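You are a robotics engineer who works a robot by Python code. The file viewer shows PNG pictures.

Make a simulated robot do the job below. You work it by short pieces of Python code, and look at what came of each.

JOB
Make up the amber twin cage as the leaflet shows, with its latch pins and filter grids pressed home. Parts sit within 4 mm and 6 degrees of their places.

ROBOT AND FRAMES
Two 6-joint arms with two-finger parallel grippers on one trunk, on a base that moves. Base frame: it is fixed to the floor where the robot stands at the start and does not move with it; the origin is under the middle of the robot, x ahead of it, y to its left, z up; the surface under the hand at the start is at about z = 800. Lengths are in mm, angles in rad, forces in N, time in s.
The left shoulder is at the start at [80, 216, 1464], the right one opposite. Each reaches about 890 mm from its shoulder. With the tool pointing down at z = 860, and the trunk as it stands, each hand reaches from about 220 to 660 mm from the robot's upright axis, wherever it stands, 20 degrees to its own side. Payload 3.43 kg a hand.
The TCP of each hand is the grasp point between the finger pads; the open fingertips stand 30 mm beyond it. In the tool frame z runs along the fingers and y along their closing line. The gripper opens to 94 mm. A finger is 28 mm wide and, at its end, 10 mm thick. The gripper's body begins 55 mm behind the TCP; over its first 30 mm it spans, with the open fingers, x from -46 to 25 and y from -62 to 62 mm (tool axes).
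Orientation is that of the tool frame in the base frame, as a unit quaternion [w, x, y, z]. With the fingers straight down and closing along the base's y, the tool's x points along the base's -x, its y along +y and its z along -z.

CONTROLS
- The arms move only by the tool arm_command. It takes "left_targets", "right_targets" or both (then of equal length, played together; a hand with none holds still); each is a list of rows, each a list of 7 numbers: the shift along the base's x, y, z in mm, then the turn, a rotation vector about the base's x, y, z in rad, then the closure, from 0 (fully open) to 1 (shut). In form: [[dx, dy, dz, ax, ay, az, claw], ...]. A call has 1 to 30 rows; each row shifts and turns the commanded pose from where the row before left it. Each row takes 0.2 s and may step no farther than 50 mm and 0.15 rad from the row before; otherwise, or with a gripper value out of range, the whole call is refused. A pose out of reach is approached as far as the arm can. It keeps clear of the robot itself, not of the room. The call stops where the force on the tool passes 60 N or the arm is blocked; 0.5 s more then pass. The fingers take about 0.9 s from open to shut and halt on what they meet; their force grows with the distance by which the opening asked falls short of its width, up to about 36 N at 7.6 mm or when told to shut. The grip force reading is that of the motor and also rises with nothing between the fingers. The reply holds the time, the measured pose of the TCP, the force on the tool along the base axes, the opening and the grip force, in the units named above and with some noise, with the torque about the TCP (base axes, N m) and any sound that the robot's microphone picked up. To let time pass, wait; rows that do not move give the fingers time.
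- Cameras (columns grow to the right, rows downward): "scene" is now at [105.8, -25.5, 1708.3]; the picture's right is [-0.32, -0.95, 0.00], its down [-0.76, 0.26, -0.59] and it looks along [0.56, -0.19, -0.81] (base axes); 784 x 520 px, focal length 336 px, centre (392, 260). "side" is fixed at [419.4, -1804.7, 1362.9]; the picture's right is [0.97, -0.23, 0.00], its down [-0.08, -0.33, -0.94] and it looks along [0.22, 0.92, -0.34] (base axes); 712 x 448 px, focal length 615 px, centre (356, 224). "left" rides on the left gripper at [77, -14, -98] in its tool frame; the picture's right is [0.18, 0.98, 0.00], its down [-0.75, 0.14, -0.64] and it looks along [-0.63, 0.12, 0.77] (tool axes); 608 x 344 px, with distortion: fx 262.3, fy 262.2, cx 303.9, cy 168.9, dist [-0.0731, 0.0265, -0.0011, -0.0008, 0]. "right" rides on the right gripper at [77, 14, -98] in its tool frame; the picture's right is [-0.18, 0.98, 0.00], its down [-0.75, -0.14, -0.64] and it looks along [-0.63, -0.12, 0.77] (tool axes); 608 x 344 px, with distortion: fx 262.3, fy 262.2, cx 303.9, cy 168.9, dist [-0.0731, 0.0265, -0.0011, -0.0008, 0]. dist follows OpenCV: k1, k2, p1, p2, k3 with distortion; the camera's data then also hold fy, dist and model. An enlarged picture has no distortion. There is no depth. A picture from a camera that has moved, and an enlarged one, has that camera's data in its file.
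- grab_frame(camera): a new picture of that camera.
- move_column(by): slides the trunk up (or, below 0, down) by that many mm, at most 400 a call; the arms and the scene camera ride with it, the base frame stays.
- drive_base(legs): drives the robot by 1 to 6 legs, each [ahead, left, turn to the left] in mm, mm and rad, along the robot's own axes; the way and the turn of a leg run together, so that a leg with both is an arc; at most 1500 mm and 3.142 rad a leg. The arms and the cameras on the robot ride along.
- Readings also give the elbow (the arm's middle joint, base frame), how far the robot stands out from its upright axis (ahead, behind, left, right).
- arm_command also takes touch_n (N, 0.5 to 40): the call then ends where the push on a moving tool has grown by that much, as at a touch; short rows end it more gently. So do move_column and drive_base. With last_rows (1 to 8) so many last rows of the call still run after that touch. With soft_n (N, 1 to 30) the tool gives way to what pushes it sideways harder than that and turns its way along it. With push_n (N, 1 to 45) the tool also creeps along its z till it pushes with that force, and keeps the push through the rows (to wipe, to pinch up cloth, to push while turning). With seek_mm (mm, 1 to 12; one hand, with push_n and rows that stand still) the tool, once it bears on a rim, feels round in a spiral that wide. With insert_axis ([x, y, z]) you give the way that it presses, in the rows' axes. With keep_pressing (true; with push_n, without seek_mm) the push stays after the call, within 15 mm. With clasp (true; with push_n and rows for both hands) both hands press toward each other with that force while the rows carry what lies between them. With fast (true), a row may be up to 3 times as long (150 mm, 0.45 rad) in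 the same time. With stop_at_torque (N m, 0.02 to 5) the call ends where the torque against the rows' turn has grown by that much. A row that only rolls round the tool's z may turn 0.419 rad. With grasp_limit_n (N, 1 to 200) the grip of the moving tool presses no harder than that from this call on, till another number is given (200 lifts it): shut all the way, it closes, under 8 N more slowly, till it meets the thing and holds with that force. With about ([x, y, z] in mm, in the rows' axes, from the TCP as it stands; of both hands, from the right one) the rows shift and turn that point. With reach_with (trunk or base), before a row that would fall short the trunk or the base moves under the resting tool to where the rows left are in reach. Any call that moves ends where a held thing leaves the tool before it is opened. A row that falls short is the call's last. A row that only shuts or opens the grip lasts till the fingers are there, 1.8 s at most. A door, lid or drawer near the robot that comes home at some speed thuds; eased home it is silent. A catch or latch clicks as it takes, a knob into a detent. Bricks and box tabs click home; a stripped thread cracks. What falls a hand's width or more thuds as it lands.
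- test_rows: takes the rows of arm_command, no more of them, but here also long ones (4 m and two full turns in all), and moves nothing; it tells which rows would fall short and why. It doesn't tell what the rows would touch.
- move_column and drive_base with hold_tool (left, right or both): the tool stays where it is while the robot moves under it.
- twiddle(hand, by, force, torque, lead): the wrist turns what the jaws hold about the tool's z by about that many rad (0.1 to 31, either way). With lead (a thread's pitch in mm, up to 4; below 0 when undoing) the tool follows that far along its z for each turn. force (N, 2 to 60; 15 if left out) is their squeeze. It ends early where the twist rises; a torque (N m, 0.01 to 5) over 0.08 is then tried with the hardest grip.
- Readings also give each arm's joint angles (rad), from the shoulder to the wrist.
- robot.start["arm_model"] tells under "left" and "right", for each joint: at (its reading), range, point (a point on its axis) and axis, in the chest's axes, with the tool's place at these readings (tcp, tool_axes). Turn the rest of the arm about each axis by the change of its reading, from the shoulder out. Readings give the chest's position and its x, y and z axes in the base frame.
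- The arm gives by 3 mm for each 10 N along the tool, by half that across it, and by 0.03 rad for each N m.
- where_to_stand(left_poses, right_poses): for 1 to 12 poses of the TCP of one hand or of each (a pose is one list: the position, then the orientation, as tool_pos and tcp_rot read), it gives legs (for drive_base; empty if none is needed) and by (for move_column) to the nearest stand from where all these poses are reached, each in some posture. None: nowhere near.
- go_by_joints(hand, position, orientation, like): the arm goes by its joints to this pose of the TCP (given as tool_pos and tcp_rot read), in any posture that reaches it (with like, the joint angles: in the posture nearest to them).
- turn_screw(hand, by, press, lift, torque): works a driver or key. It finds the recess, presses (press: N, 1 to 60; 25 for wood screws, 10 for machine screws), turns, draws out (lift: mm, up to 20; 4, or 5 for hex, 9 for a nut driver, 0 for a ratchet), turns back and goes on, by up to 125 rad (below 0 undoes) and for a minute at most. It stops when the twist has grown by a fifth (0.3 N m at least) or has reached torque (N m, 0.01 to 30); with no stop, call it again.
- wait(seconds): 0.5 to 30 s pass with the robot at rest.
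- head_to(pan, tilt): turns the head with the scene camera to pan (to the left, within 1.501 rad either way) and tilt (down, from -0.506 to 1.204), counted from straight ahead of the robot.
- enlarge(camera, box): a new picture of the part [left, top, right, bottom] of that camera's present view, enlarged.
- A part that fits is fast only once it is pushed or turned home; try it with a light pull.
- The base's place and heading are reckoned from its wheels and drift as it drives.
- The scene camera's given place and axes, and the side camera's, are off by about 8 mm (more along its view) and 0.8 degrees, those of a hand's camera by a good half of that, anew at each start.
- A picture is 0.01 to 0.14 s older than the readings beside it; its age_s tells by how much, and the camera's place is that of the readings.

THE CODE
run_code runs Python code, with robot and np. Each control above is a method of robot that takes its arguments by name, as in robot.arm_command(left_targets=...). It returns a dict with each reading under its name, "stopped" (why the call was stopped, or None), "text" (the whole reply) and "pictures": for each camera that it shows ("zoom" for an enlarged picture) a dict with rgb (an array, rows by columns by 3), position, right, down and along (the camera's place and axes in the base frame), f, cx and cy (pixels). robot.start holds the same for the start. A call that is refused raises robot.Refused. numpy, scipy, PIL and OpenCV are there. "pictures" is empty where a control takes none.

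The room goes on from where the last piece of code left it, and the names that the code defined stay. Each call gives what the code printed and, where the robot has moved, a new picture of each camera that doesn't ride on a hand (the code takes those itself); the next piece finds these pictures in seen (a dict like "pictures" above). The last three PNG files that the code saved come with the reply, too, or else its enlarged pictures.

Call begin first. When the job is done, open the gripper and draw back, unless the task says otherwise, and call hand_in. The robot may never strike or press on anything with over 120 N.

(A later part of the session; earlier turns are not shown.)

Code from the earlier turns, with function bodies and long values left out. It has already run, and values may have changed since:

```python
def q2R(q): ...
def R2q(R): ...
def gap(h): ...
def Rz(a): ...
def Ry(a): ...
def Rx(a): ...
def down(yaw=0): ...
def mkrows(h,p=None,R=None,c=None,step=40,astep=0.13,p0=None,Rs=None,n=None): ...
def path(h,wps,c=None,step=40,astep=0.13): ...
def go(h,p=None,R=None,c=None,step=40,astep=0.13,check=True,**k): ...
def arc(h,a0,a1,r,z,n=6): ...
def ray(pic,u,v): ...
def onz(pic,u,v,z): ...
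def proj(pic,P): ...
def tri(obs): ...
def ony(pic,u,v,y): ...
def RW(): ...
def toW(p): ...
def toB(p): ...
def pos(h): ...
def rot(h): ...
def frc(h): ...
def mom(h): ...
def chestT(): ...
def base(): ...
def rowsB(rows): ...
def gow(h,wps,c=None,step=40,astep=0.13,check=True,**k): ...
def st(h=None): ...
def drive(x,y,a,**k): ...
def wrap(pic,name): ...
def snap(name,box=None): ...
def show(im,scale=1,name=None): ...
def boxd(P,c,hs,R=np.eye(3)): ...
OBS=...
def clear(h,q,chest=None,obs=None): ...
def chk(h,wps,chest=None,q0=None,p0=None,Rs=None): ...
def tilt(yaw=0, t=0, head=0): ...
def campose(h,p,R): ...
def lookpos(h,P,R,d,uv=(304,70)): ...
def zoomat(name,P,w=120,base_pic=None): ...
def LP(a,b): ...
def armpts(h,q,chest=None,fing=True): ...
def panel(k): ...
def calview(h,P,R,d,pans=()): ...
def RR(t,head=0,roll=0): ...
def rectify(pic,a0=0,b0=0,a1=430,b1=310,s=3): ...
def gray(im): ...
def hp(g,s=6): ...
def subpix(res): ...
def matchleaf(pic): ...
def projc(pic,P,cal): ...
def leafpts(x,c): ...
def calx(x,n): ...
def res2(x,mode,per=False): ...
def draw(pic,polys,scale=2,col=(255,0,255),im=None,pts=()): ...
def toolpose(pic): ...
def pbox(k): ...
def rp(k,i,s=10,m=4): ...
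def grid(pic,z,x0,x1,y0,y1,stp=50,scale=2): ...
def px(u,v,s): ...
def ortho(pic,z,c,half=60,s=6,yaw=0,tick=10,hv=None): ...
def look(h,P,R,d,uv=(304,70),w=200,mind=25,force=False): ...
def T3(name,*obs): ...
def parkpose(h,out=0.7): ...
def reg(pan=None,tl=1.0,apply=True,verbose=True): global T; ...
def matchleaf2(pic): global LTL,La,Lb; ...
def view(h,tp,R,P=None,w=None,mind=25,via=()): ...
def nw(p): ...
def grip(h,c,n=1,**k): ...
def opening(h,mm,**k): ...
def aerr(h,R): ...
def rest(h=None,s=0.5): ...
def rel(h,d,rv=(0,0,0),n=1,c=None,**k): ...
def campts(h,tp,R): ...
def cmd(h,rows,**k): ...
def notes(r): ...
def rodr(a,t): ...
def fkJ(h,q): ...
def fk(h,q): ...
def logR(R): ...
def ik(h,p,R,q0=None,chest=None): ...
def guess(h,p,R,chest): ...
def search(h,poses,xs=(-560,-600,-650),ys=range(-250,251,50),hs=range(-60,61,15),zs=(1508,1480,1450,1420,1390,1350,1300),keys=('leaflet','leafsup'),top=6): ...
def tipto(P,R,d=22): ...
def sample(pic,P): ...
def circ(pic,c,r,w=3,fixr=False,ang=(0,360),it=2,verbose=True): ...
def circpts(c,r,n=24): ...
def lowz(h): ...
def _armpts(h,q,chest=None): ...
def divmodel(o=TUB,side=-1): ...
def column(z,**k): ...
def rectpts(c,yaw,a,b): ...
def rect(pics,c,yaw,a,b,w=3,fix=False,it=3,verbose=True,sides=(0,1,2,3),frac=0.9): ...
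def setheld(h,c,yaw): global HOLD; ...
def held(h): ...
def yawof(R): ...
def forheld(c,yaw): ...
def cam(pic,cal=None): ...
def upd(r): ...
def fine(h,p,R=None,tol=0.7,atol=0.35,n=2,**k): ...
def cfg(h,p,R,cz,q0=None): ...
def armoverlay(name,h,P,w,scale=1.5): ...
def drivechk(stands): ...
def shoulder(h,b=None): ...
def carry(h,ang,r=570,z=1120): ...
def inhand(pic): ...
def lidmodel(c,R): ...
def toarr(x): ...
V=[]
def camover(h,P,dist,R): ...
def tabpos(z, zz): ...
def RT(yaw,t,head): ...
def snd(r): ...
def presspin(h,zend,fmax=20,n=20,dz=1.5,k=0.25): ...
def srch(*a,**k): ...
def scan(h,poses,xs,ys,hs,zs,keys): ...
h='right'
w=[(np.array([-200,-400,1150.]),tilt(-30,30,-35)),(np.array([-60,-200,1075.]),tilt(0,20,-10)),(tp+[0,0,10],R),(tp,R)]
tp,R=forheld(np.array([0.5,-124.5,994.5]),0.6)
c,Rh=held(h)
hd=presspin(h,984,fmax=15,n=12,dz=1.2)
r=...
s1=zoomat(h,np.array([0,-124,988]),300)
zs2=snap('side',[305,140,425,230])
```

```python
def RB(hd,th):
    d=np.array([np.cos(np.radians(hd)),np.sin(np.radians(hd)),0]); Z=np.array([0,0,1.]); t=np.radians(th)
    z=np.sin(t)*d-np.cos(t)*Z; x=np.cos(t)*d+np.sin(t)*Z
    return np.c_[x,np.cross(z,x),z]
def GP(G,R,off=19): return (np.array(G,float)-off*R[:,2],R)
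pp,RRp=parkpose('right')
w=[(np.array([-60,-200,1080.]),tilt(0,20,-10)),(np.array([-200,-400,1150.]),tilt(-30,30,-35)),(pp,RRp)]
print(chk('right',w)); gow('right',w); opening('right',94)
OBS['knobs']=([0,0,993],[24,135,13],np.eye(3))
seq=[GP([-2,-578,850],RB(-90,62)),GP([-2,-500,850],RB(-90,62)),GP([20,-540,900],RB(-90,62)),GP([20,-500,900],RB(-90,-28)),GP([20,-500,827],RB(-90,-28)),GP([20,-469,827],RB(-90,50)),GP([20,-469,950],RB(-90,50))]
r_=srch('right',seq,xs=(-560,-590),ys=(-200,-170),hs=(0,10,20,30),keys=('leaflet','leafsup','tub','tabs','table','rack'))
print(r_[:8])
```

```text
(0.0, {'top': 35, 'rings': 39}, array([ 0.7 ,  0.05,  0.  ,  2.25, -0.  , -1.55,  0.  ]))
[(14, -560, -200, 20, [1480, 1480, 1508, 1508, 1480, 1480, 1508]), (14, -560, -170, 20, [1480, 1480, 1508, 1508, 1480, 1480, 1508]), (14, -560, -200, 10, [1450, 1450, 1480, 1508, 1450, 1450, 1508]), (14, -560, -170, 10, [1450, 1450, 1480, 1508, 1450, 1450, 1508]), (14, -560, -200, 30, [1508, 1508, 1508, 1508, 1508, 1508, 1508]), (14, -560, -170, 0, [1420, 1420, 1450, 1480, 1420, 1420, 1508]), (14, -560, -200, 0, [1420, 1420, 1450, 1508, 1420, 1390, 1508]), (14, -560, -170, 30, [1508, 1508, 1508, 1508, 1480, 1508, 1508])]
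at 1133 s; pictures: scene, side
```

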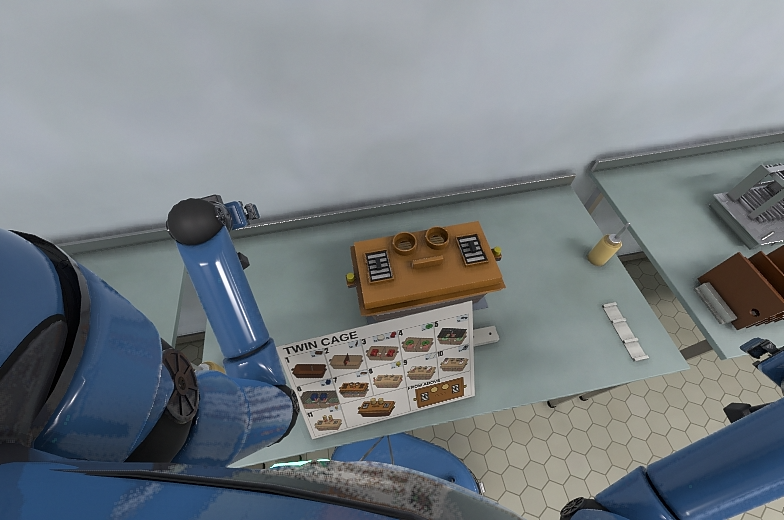

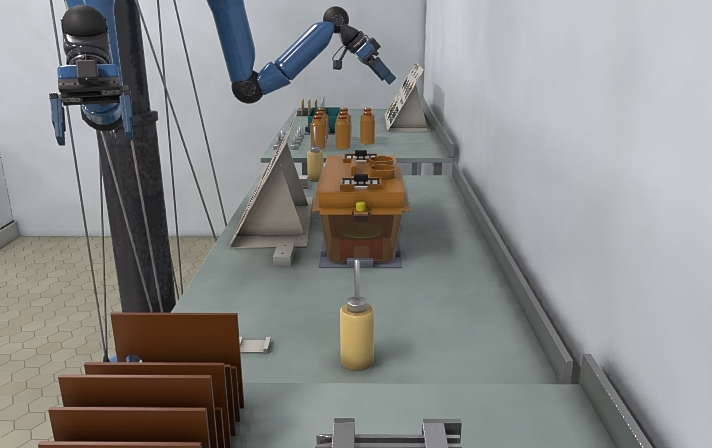

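```python
print(drivechk([(-610,30,0),(-560,-195,22)]))
drive(-610,30,0); drive(-560,-195,22); reg()
pp,RRp=parkpose('left',out=1.1)
print(chk('left',[(pp,RRp)])); gow('left',[(pp,RRp)]); st('left')
print(cfg('left',pos('left')-[0,0,65],rot('left'),1440))
h='right'
for cz in (1470,1440,1410):
    print(cz)
    for p,R in seq: print('   ',cfg(h,p,R,cz))
```

```text
{'lleaflet': 69}
drove [-612.9   34.1    0.2] None
drove [-561.2 -198.    22.5] None
reg n 184 shift [0.56 1.32 1.19] rms 0.15
(0.0, {}, array([ 1.1 ,  0.05,  0.  ,  2.25,  0.  , -1.55, -0.  ]))
left p [-523.1  491.4 1177.5] z [ 0.074  0.674 -0.735] yaw 84.1 F [0.2 0.  0.8] M [-0.02  0.01 -0.01] gap 93.8 gf 0.0 j [ 1.1   0.05  0.    2.25  0.01 -1.55 -0.  ]
stopped None t 1142.9 base [-568.8 -193.3   21.2] chestz 1504.3
(0.0, array([ 1.09,  0.05,  0.  ,  2.24,  0.  , -1.55,  0.01]), {})
1470
    (0.0, array([ 0.41,  0.34,  0.  ,  0.73, -1.15, -1.31, -1.13]), {'table': 38, 'botR': 12, 'tubeR': 53})
    (0.0, array([ 0.22,  0.36,  0.  ,  0.7 , -1.07, -1.46, -1.05]), {'table': 38, 'botR': 43, 'tabs': 41})
    (0.0, array([ 0.32,  0.31,  0.  ,  0.95, -1.09, -1.47, -1.27]), {'botR': -3, 'tubeR': 31})
    (0.0, array([ 0.87,  0.43,  0.  ,  1.08,  0.43, -1.74, -2.05]), {'botR': 25, 'tubeR': -12})
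    (0.0, array([ 0.87,  0.54,  0.  ,  0.65,  0.43, -1.45, -2.18]), {'table': 14, 'botR': -20, 'tubeR': -29})
    (0.0, array([ 0.21,  0.41,  0.  ,  0.67, -0.88, -1.37, -1.1 ]), {'table': 14, 'top': 59, 'tabs': 37})
    (0.0, array([ 0.21,  0.25,  0.  ,  1.34, -0.87, -1.7 , -1.48]), {})
1440
    (0.0, array([ 0.41,  0.26,  0.  ,  0.95, -1.12, -1.38, -1.27]), {'table': 38, 'botR': 12, 'tubeR': 53})
    (0.0, array([ 0.22,  0.28,  0.  ,  0.93, -1.06, -1.53, -1.18]), {'table': 38, 'botR': 43, 'tabs': 41})
    (0.0, array([ 0.32,  0.27,  0.  ,  1.11, -1.08, -1.53, -1.38]), {'botR': -3, 'tubeR': 31})
    (0.0, array([ 0.87,  0.41,  0.  ,  1.19,  0.44, -1.83, -2.01]), {'botR': 25, 'tubeR': -12})
    (0.0, array([ 0.87,  0.47,  0.  ,  0.87,  0.42, -1.59, -2.12]), {'table': 14, 'botR': -20, 'tubeR': -29})
    (0.0, array([ 0.21,  0.33,  0.  ,  0.9 , -0.86, -1.47, -1.22]), {'table': 14, 'top': 59, 'tabs': 37})
    (0.0, array([ 0.21,  0.24,  0.  ,  1.44, -0.88, -1.76, -1.55]), {})
1410
    (0.0, array([ 0.41,  0.22,  0.  ,  1.12, -1.1 , -1.43, -1.38]), {'table': 38, 'botR': 12, 'tubeR': 53})
    (0.0, array([ 0.22,  0.23,  0.  ,  1.1 , -1.06, -1.59, -1.29]), {'table': 38, 'botR': 43, 'tabs': 41})
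    (0.0, array([ 0.32,  0.24,  0.  ,  1.25, -1.08, -1.58, -1.47]), {'botR': -3, 'tubeR': 31})
    (0.0, array([ 0.87,  0.41,  0.  ,  1.29,  0.45, -1.92, -1.96]), {'botR': 25, 'tubeR': -12})
    (0.0, array([ 0.87,  0.44,  0.  ,  1.02,  0.43, -1.7 , -2.07]), {'table': 14, 'botR': -20, 'tubeR': -29})
    (0.0, array([ 0.21,  0.29,  0.  ,  1.07, -0.86, -1.55, -1.31]), {'table': 14, 'top': 59, 'tabs': 37})
    (0.0, array([ 0.21,  0.24,  0.  ,  1.53, -0.9 , -1.82, -1.63]), {})
at 1143 s; pictures: scene, side, 1963_zoom.png
```

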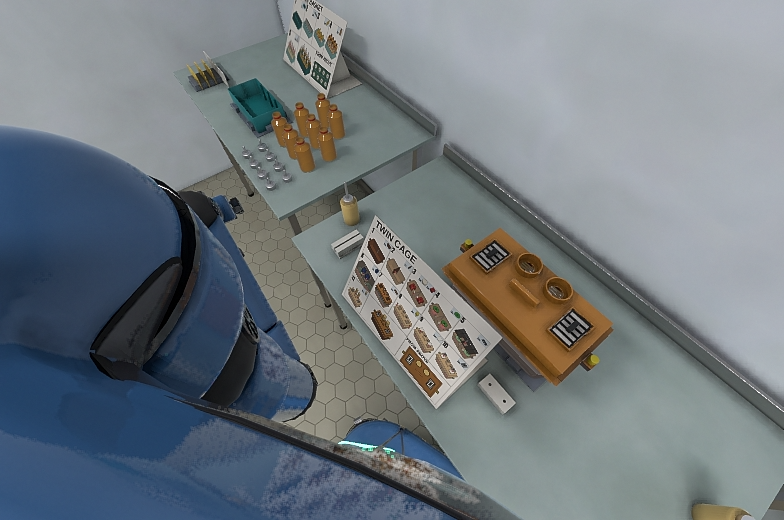

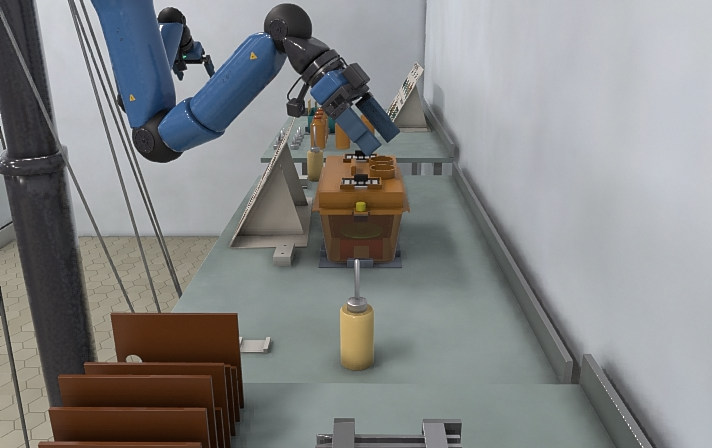

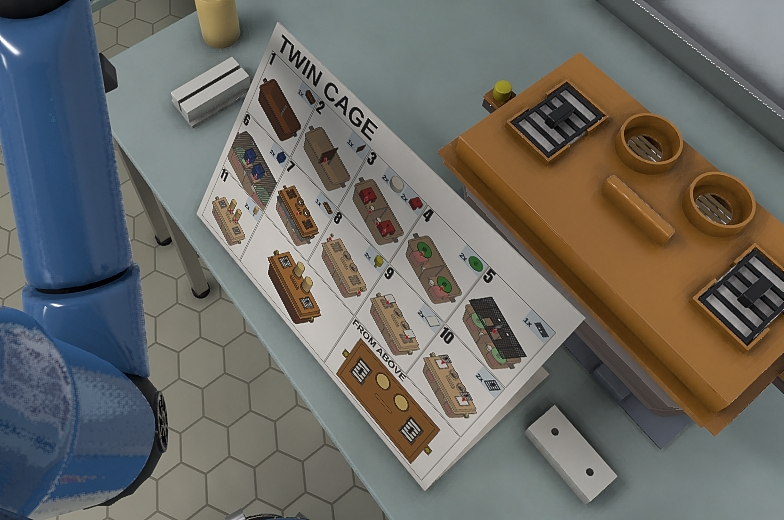

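```python
w=[(np.array([80,-250,1110.]),tilt(0,15,0)),(np.array([90,-58,1065.]),down(0))]
print(chk(h,w)); gow(h,w); rest(); st(h)
k1=snap(h); show(k1['rgb'],2)
k1z=zoomat(h,np.array([51,-45,985]),220)
cc=circ(k1z,np.array([51,-45,1005.]),31.5,w=2)
show(ortho(k1z,1005,[51,-45],half=40,s=10,tick=5))
show(ortho(k1z,942,[51,-45],half=40,s=10,tick=5))
```

```text
(0.0, {'top': 43, 'rings': 28}, array([-0.18,  0.72,  0.  ,  1.  ,  0.  , -1.73,  0.55]))
right p [  89.7  -56.5 1064.7] z [ 0.006 -0.001 -1.   ] yaw -0.2 F [0.1 0.2 0.1] M [0.01 0.01 0.  ] gap 94.0 gf 0.1 j [-0.18  0.72  0.    1.01 -0.   -1.72  0.56]
stopped None t 1146.3 base [-568.8 -193.3   21.3] chestz 1504.6
circ [  51.54  -43.69 1005.  ] r 30.89 inl 51
at 1146 s; pictures: scene, side, v0250.png, v0251.png, v0252.png
```

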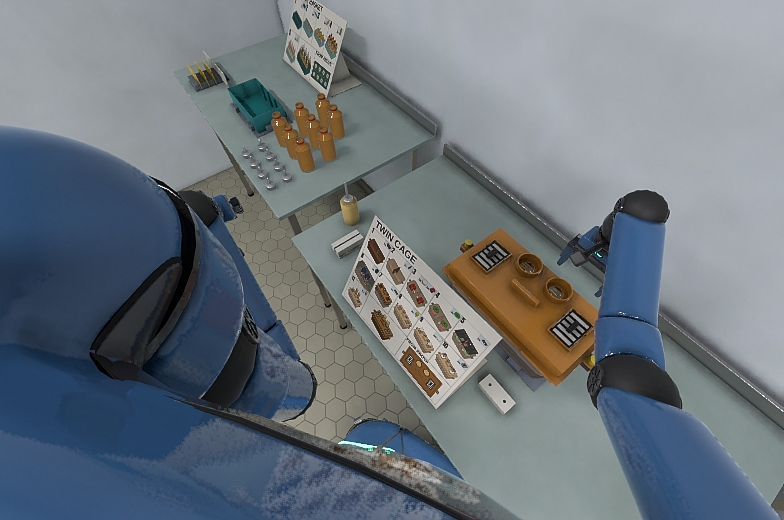

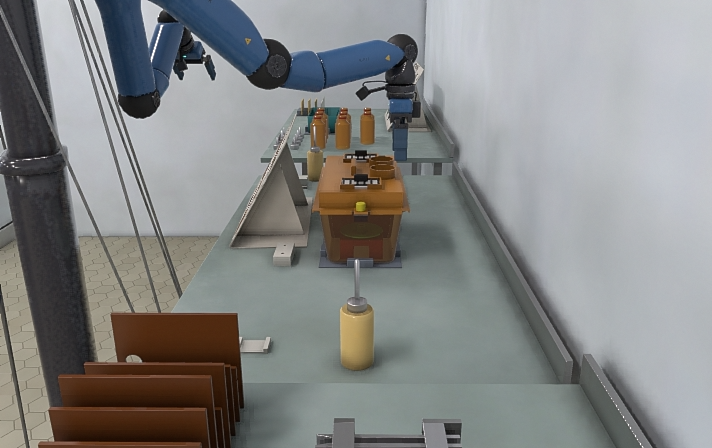

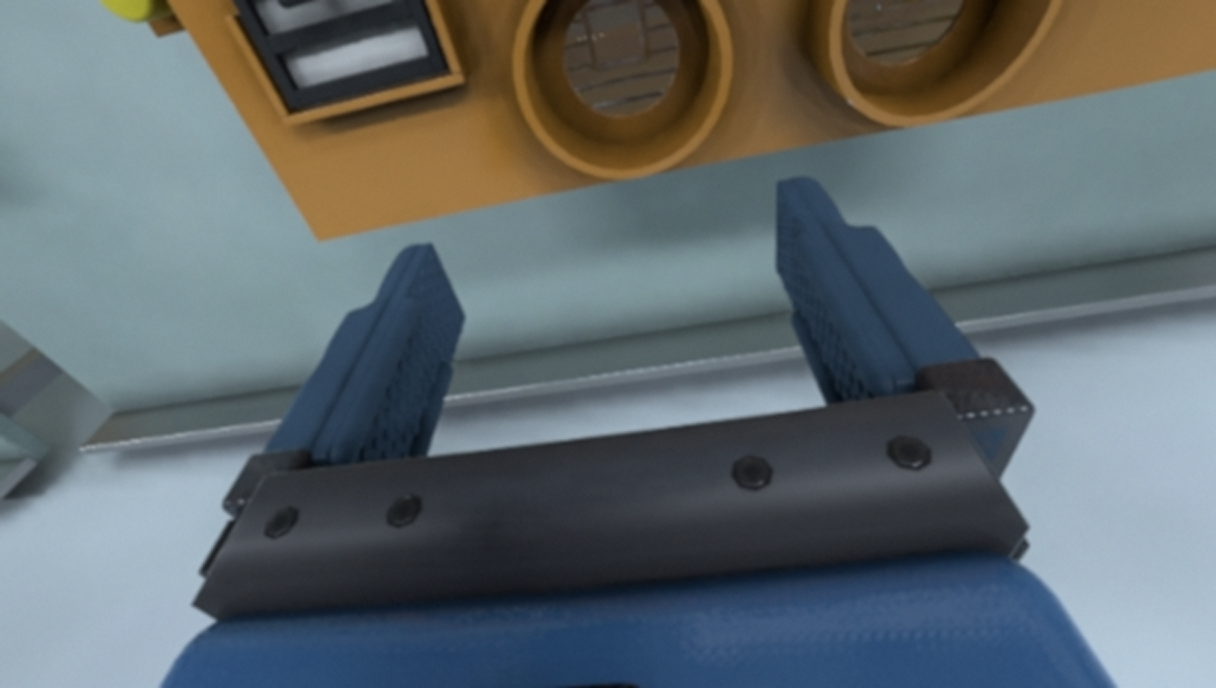

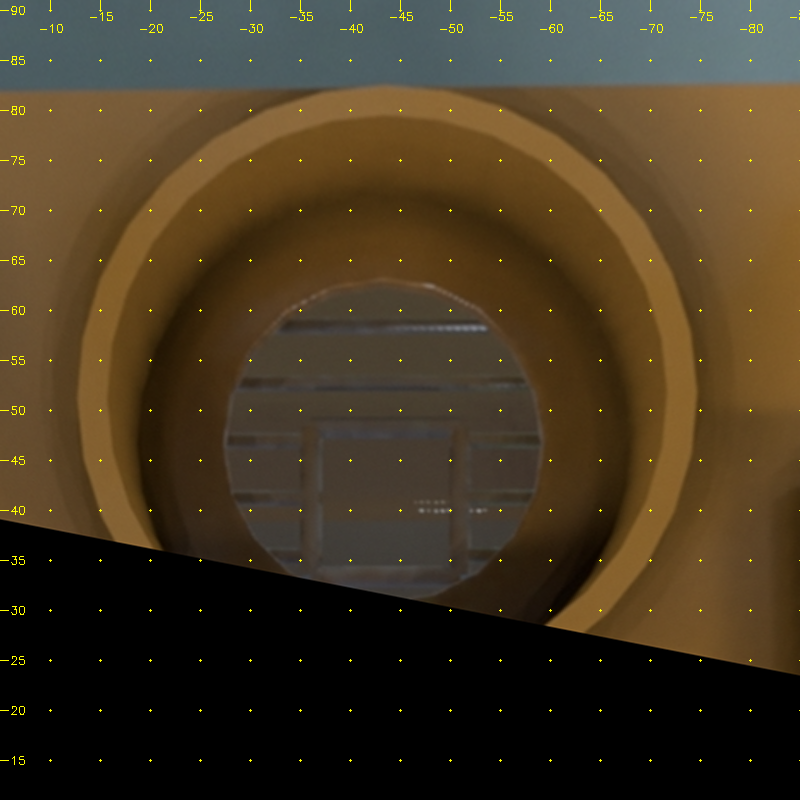

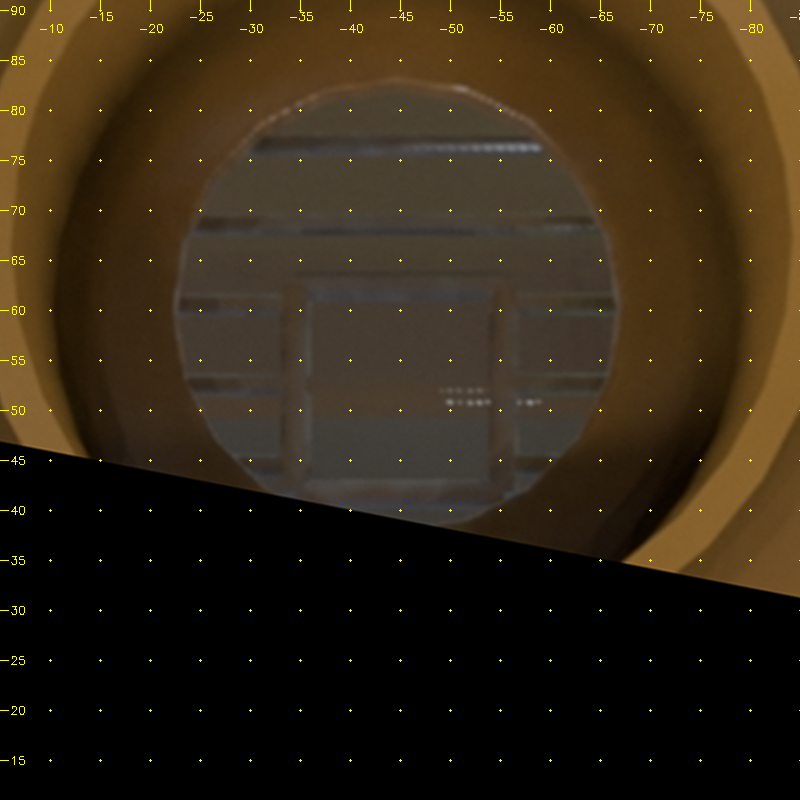

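```python
RINGR=np.array([51.9,-43.9,1005.])
w=[(np.array([90,-260,1075.]),down(20)),(np.array([40,-400,1060.]),down(90)),GP([-2,-480,1040],RB(-90,62))]
print(chk(h,w)); gow(h,w); 
column(1440); rest(); st(h)
b1=snap(h); show(b1['rgb'],2)
w=[GP([-2,-495,880],RB(-90,62))]; print(chk(h,w)); gow(h,w); rest(); st(h)
b2=snap(h); show(b2['rgb'],2)
```

```text
(0.0, {'top': 44, 'rings': 28, 'knobs': 59}, array([ 0.18,  0.17,  0.  ,  1.49, -1.09, -1.78, -1.56]))
right p [  -1.9 -463.8  986.2] z [-0.001 -0.884 -0.467] yaw 90.1 F [-0.2 -0.  -0.3] M [-0.03 -0.02  0.  ] gap 94.0 gf 0.0 j [ 0.18  0.17  0.    1.48 -1.09 -1.78 -1.56]
stopped None t 1153.6 base [-568.8 -193.3   21.2] chestz 1443.0
(0.0, {'botR': 47, 'top': 57, 'tabs': 39}, array([ 0.21,  0.22,  0.  ,  1.1 , -1.06, -1.6 , -1.28]))
right p [  -1.9 -478.1  887.8] z [-0.001 -0.883 -0.47 ] yaw 90.0 F [ 0.5  0.  -0.6] M [-0.02 -0.01  0.04] gap 94.0 gf 0.1 j [ 0.21  0.22  0.    1.1  -1.06 -1.6  -1.28]
stopped None t 1155.1 base [-568.8 -193.3   21.2] chestz 1443.0
at 1155 s; pictures: scene, side, v0253.png, v0254.png
```

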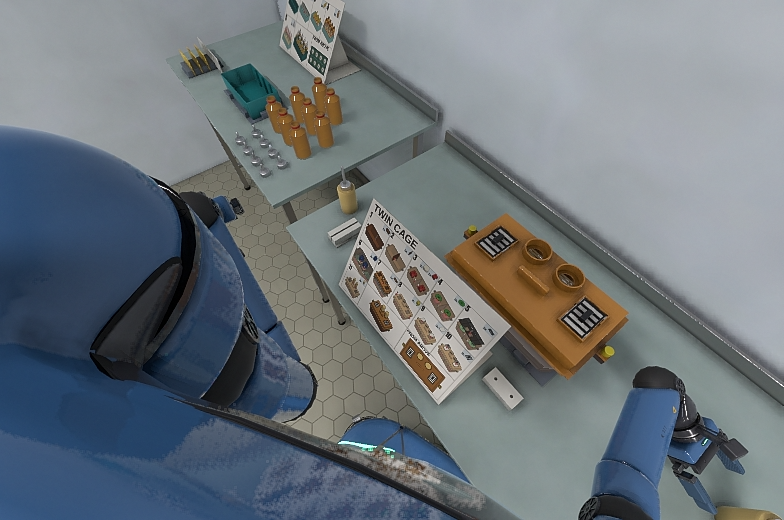

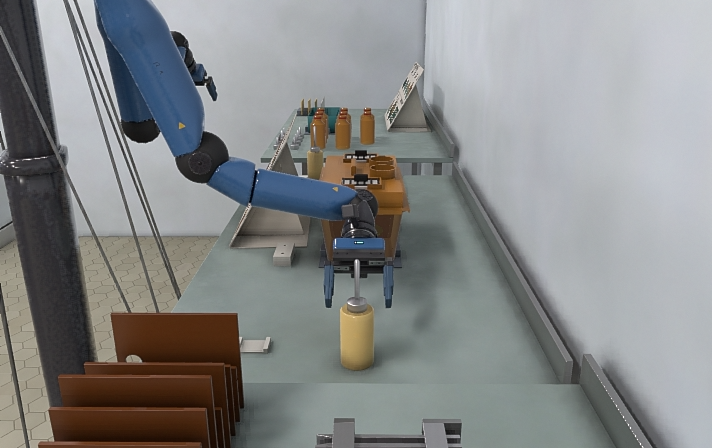

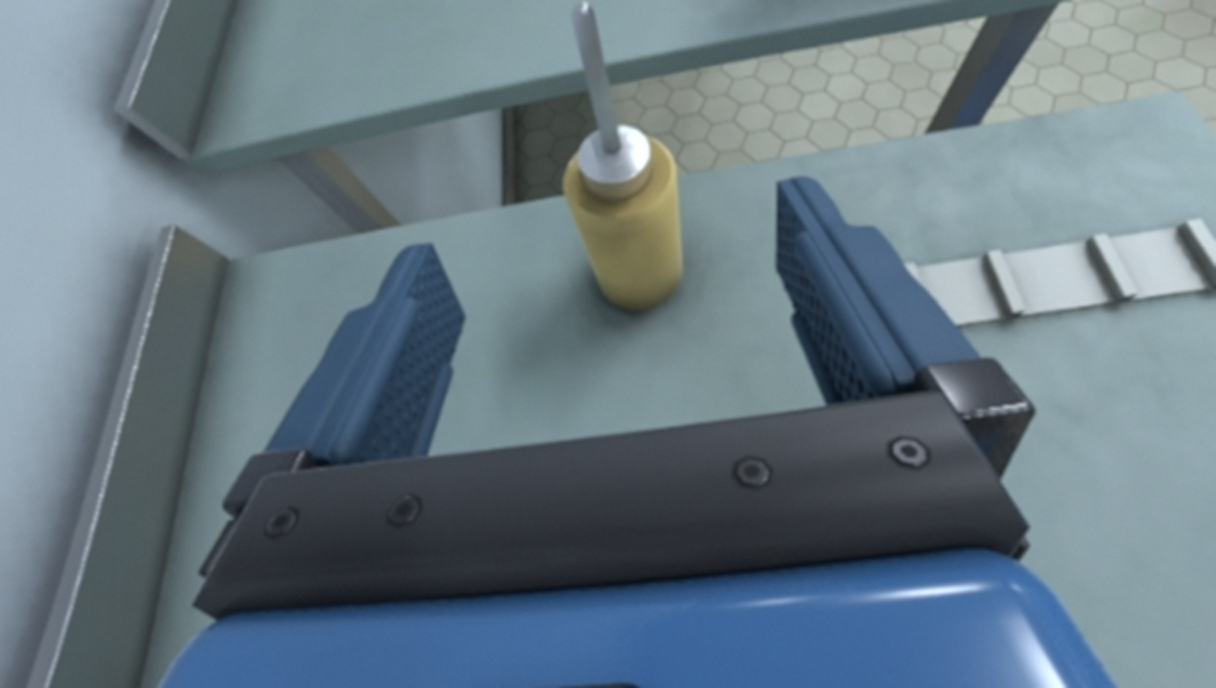

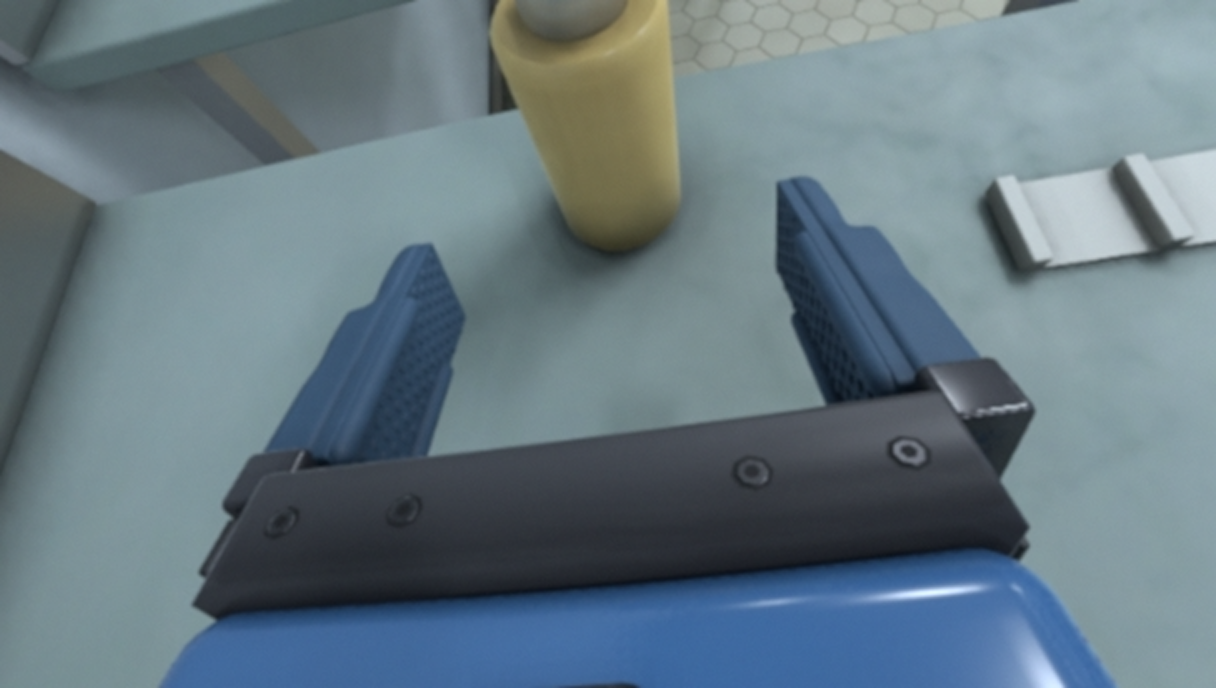

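```python
T3('tube tip',(b1,583,8,2),(V[1],226,415,2))
T3('cap centre',(b1,613,149,2),(V[1],294,316,2))
print(onz(b1,*px(613,150,2),913), onz(b1,*px(583,8,2),984))
zb=zoomat(h,np.array([-2,-578,850.]),300)
def botpolys(B,t=np.array([0,0,1.]),r=26.5):
    t=np.array(t,float); t/=np.linalg.norm(t); a=np.cross(t,[1,0,0.]) if abs(t[0])<0.9 else np.cross(t,[0,1,0.]); a/=np.linalg.norm(a); b=np.cross(t,a)
    an=np.linspace(0,2*np.pi,49); C=lambda s,rr: np.array([B+t*s+rr*(np.cos(x)*a+np.sin(x)*b) for x in an])
    return [C(4,r),C(96,r),C(100,16),C(114,16),np.array([B+t*114,B+t*186])]
B=np.array([-2,-578,800.])
show(draw(zb,botpolys(B),2)); show(draw(b1,botpolys(B),2))
circ(zb,np.array([-2,-578,803.]),26,w=3,ang=(10,170))
```

```text
tube tip [  -4.9 -573.   988. ] [0.17, 0.17]
cap centre [  -3.9 -576.4  917.5] [0.05, 0.05]
[  -3.54803746 -580.02619614  913.        ] [  -4.40564915 -579.10213624  984.        ]
circ [  -3.38 -577.58  803.  ] r 27.88 inl 42
at 1155 s; pictures: v0255.png, v0256.png
```

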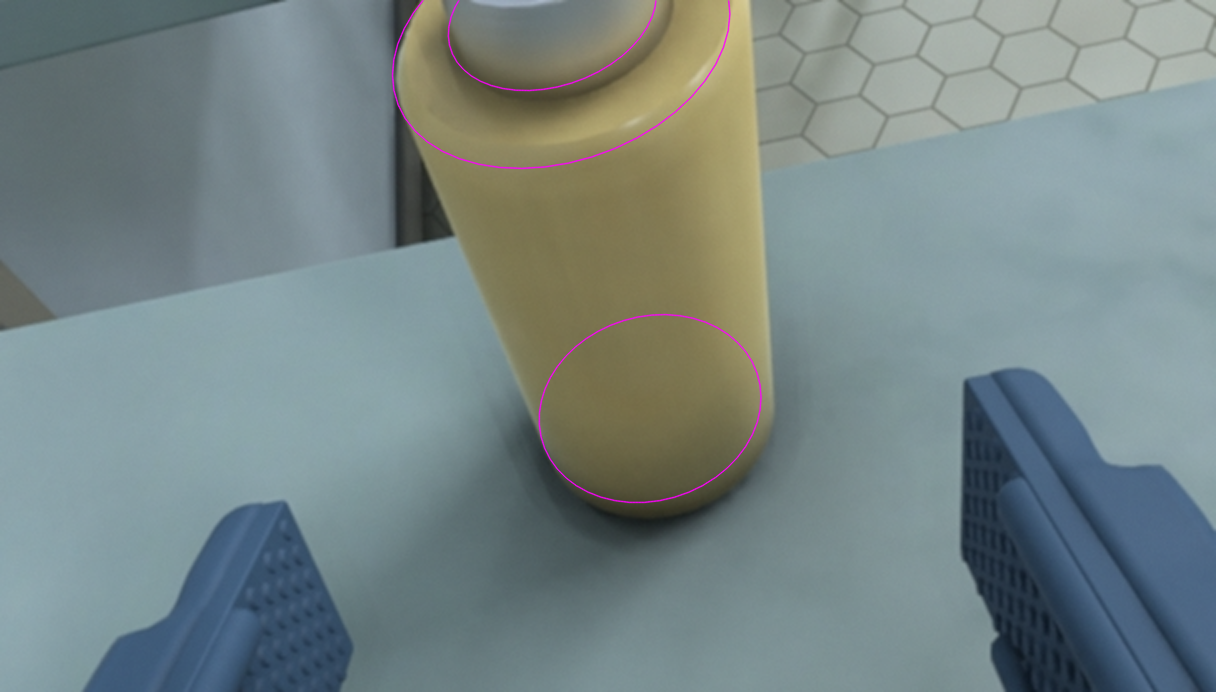

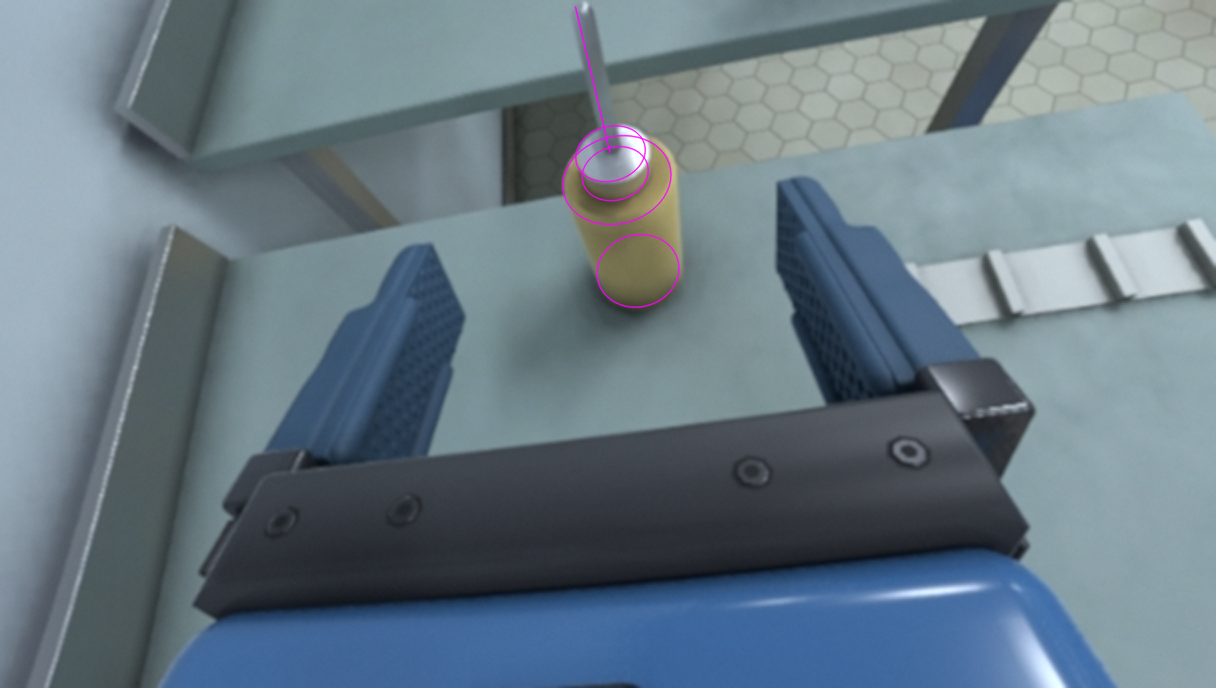

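```python
B=np.array([-3.6,-577,800.]); R1=RB(-90,62)
p,R=GP([-2.9,-577,852],R1)
gow(h,[GP([-2.9,-530,866],R1)]); go(h,p,R,touch_n=4); rest(); st(h)
zb=zoomat(h,B+[0,0,50],330); show(draw(zb,botpolys(B,r=27.6),2))
grip(h,1,grasp_limit_n=200); rest(); st(h)
zb=zoomat(h,B+[0,0,50],330); show(draw(zb,botpolys(B,r=27.6),2))
setheld(h,B,0)
```

```text
right p [  -2.2 -560.7  860.8] z [-0.001 -0.883 -0.47 ] yaw 90.0 F [-0.3 -0.2 -0.4] M [ 0.   -0.02 -0.05] gap 94.0 gf 0.0 j [ 0.41  0.24  0.    0.98 -1.12 -1.38 -1.27]
stopped None t 1158.8 base [-568.8 -193.3   21.2] chestz 1443.0
right p [  -3.1 -559.9  860.6] z [ 0.003 -0.886 -0.464] yaw 90.0 F [-0.8 -1.1  0.8] M [0. 0. 0.] gap 54.7 gf 35.6 j [ 0.41  0.24  0.    0.98 -1.12 -1.38 -1.26]
stopped None t 1160.6 base [-568.8 -193.3   21.2] chestz 1443.0
held [-45.72   0.89  43.26]
at 1161 s; pictures: scene, side, v0257.png, v0258.png
```

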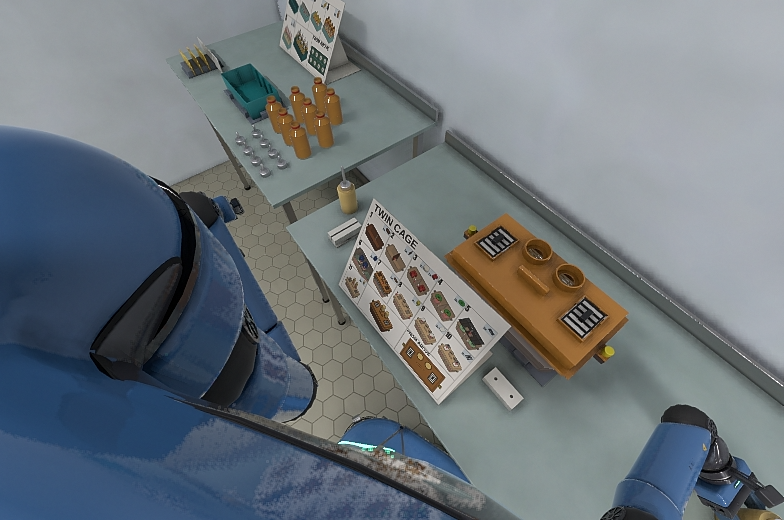

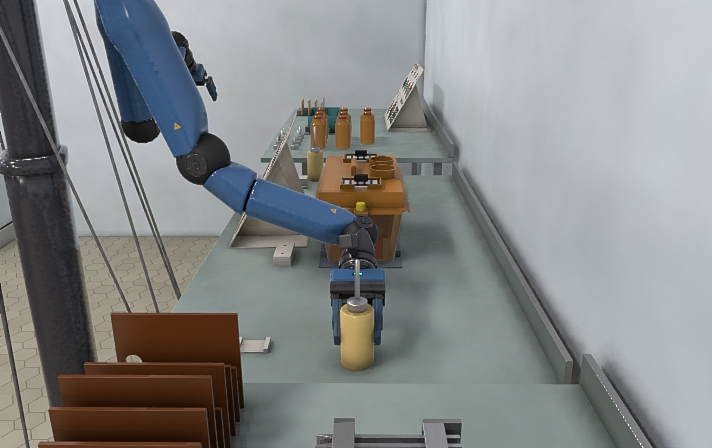

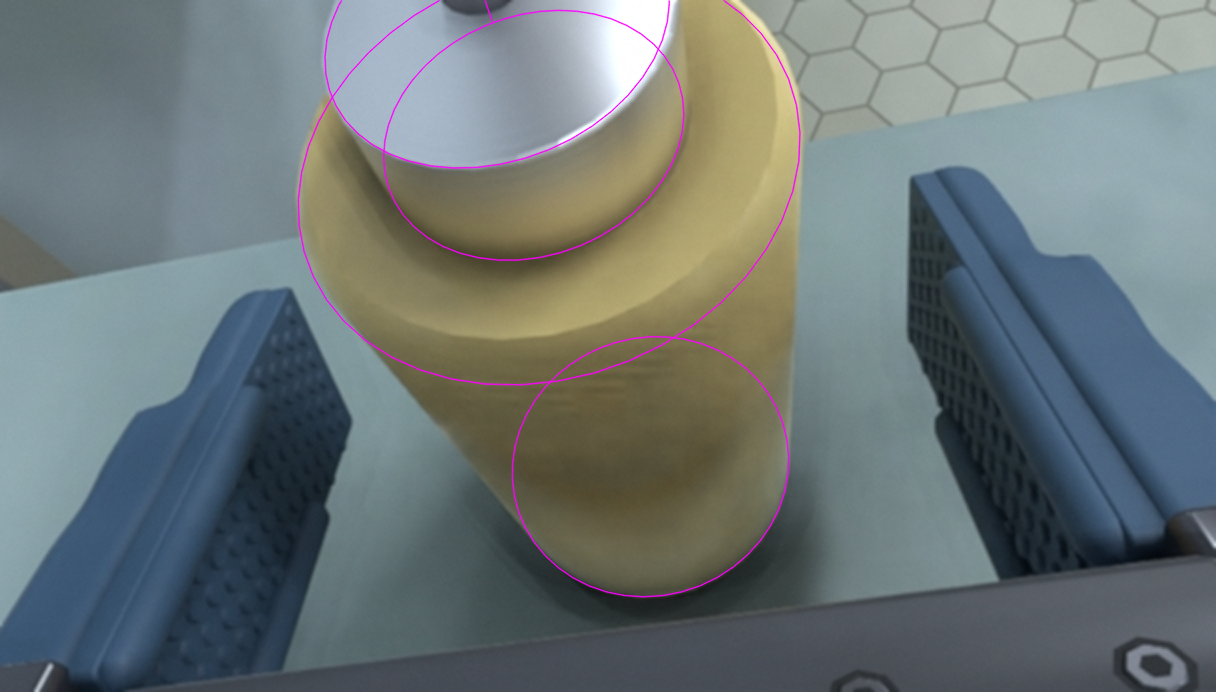

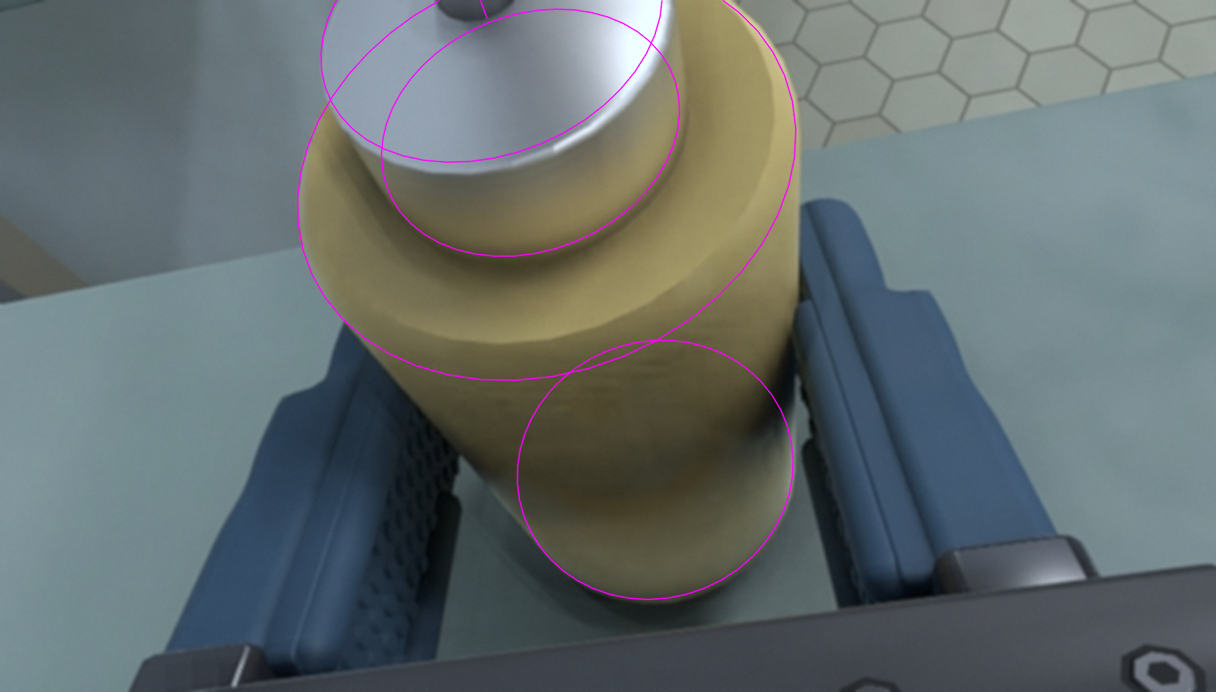

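```python
OBS.pop('botR'); OBS.pop('tubeR')
rel(h,[0,0,30],n=2); rest(s=1.0); st(h)
w=[GP([5,-540,900],RB(-90,62)),GP([10,-505,905],RB(-90,17)),GP([10,-495,890],RB(-90,-28)),GP([10,-495,840],RB(-90,-28))]
print(chk(h,w)); gow(h,w,astep=0.1); rest(s=1.0); st(h)
c,Rh=held(h); print(c,Rh[:,2])
zb=snap(h); show(draw(zb,botpolys(c,Rh[:,2],r=27.7),2))
zs=zoomat('scene',c+Rh[:,2]*90,170); show(draw(zs,botpolys(c,Rh[:,2],r=27.7),1))
```

```text
right p [  -2.3 -559.9  889.7] z [ 0.001 -0.885 -0.466] yaw 89.9 F [ 0.4 -0.4 -2.8] M [ 0.05 -0.04  0.01] gap 54.6 gf 35.0 j [ 0.41  0.2   0.    1.14 -1.1  -1.43 -1.38]
stopped None t 1162.4 base [-568.8 -193.3   21.2] chestz 1442.0
(0.0, {'table': 27}, array([ 0.88,  0.4 ,  0.  ,  1.02,  0.42, -1.67, -2.09]))
right p [  10.6 -502.   857.7] z [ 0.001  0.468 -0.884] yaw 90.3 F [-0.7 -0.2 -1.9] M [-0.04 -0.02  0.01] gap 54.6 gf 35.8 j [ 0.88  0.39  0.    1.03  0.42 -1.67 -2.09]
stopped None t 1167.9 base [-568.8 -193.3   21.2] chestz 1442.0
[   9.46271988 -441.37998774  840.83259594] [ 0.01023462 -0.99994068 -0.00372648]
at 1168 s; pictures: scene, side, v0259.png, v0260.png
```

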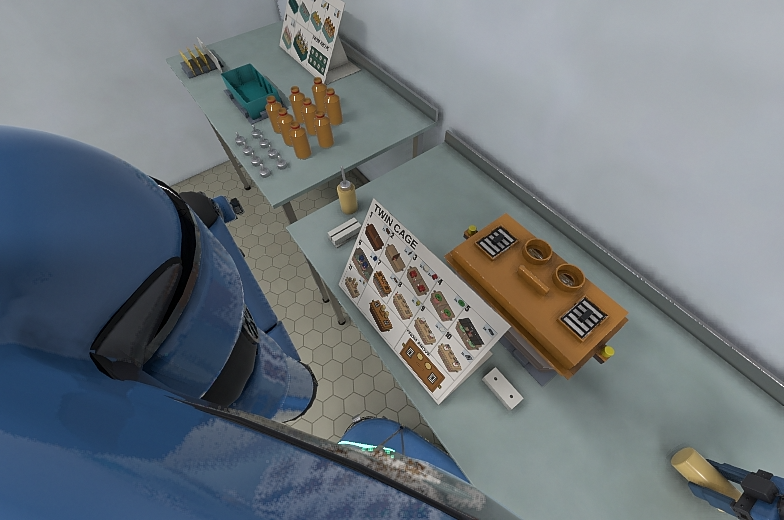

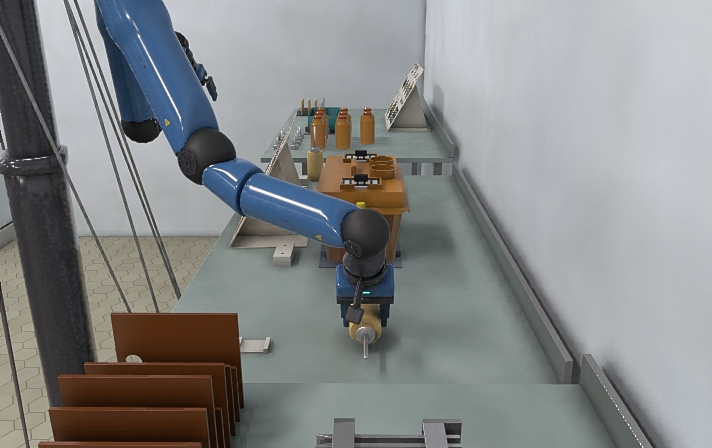

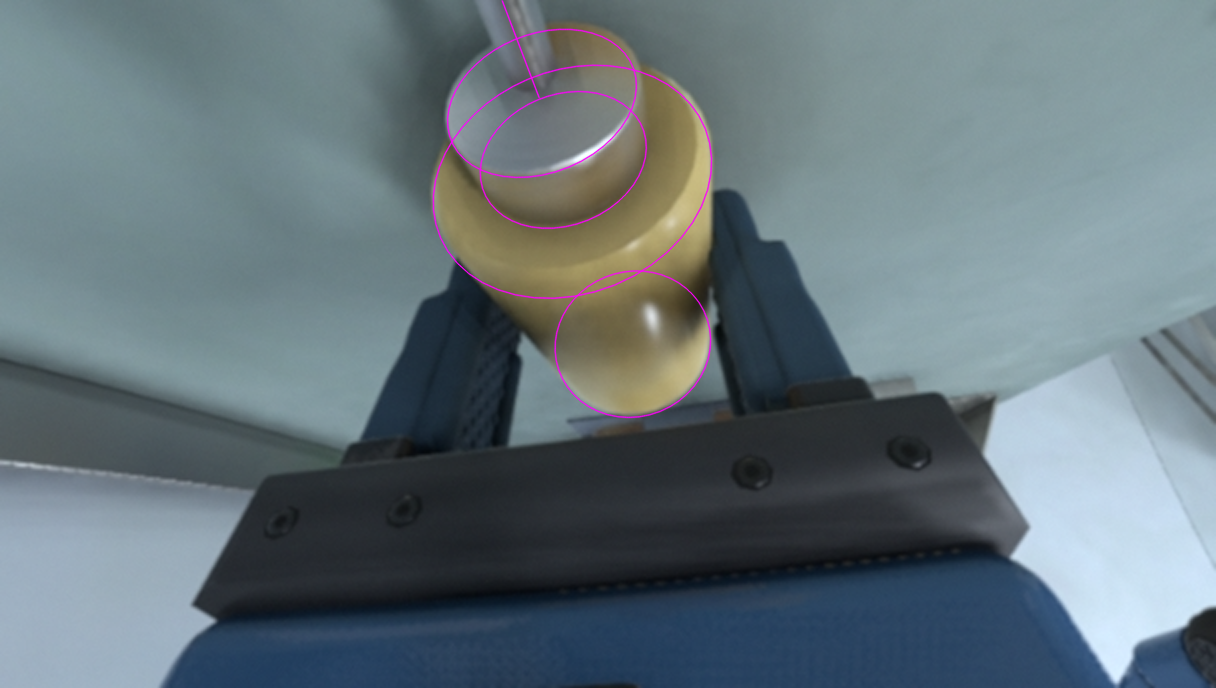

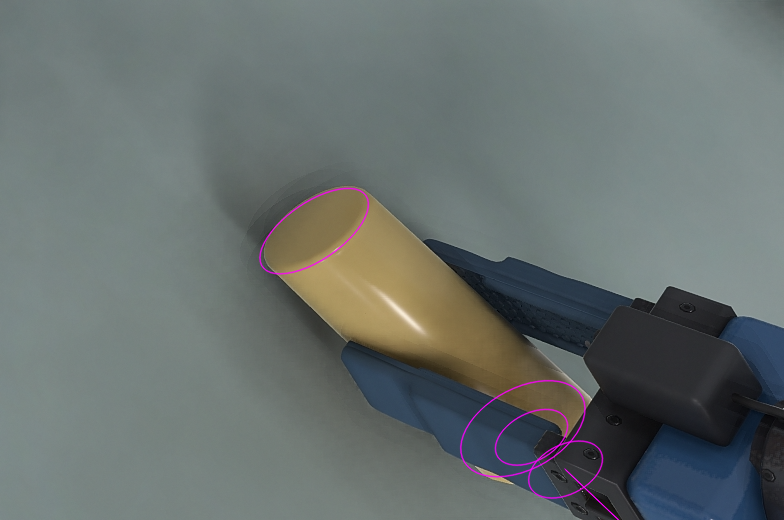

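```python
r=rel(h,[0,0,-16],n=12,touch_n=2.0); rest(); st(h); print(held(h)[0])
for i in range(3):
    if frc(h)[2]>-0.6: break
    rel(h,[0,0,-0.6]); rest(); st(h)
c,Rh=held(h); BL=c.copy(); print(BL,Rh[:,2])
opening(h,65); rest(s=1.0); st(h)
zb=snap(h); show(draw(zb,botpolys(c,Rh[:,2],r=27.7),2))
zs=zoomat('scene',c+Rh[:,2]*60,170); show(draw(zs,botpolys(c,Rh[:,2],r=27.7),1))
```

```text
>> stopped in row 11 (right hand): the force on the tool changed by as much as was asked; 
right p [  10.2 -503.5  844.9] z [ 0.001  0.468 -0.884] yaw 90.3 F [ 0.  -0.9 -1.8] M [-0.01  0.02  0.  ] gap 54.6 gf 35.3 j [ 0.88  0.41  0.    0.97  0.42 -1.62 -2.12]
stopped None t 1171.1 base [-568.8 -193.3   21.2] chestz 1442.0
[   9.05059989 -442.88994954  828.04376697]
right p [  10.1 -503.5  844.9] z [ 0.001  0.468 -0.884] yaw 90.3 F [-0.   1.  -3.2] M [-0.02  0.01  0.02] gap 54.6 gf 35.8 j [ 0.88  0.41  0.    0.97  0.42 -1.62 -2.12]
stopped None t 1171.9 base [-568.8 -193.3   21.2] chestz 1442.0
right p [   9.7 -503.6  844.4] z [ 0.002  0.462 -0.887] yaw 90.2 F [ 0.3 -0.1  1.1] M [-0.15  0.02  0.02] gap 54.6 gf 35.4 j [ 0.88  0.41  0.    0.97  0.42 -1.62 -2.12]
stopped None t 1172.7 base [-568.8 -193.3   21.2] chestz 1441.2
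[   8.73616023 -443.0871967   827.2012769 ] [ 0.00886245 -0.99995851  0.00210461]
right p [   9.3 -503.8  842.6] z [ 0.002  0.462 -0.887] yaw 90.2 F [0.2 0.  0.3] M [ 0.02  0.01 -0.02] gap 64.6 gf 0.1 j [ 0.88  0.41  0.    0.96  0.42 -1.62 -2.12]
stopped None t 1174.6 base [-568.8 -193.3   21.2] chestz 1441.2
at 1175 s; pictures: scene, side, v0261.png, v0262.png
```

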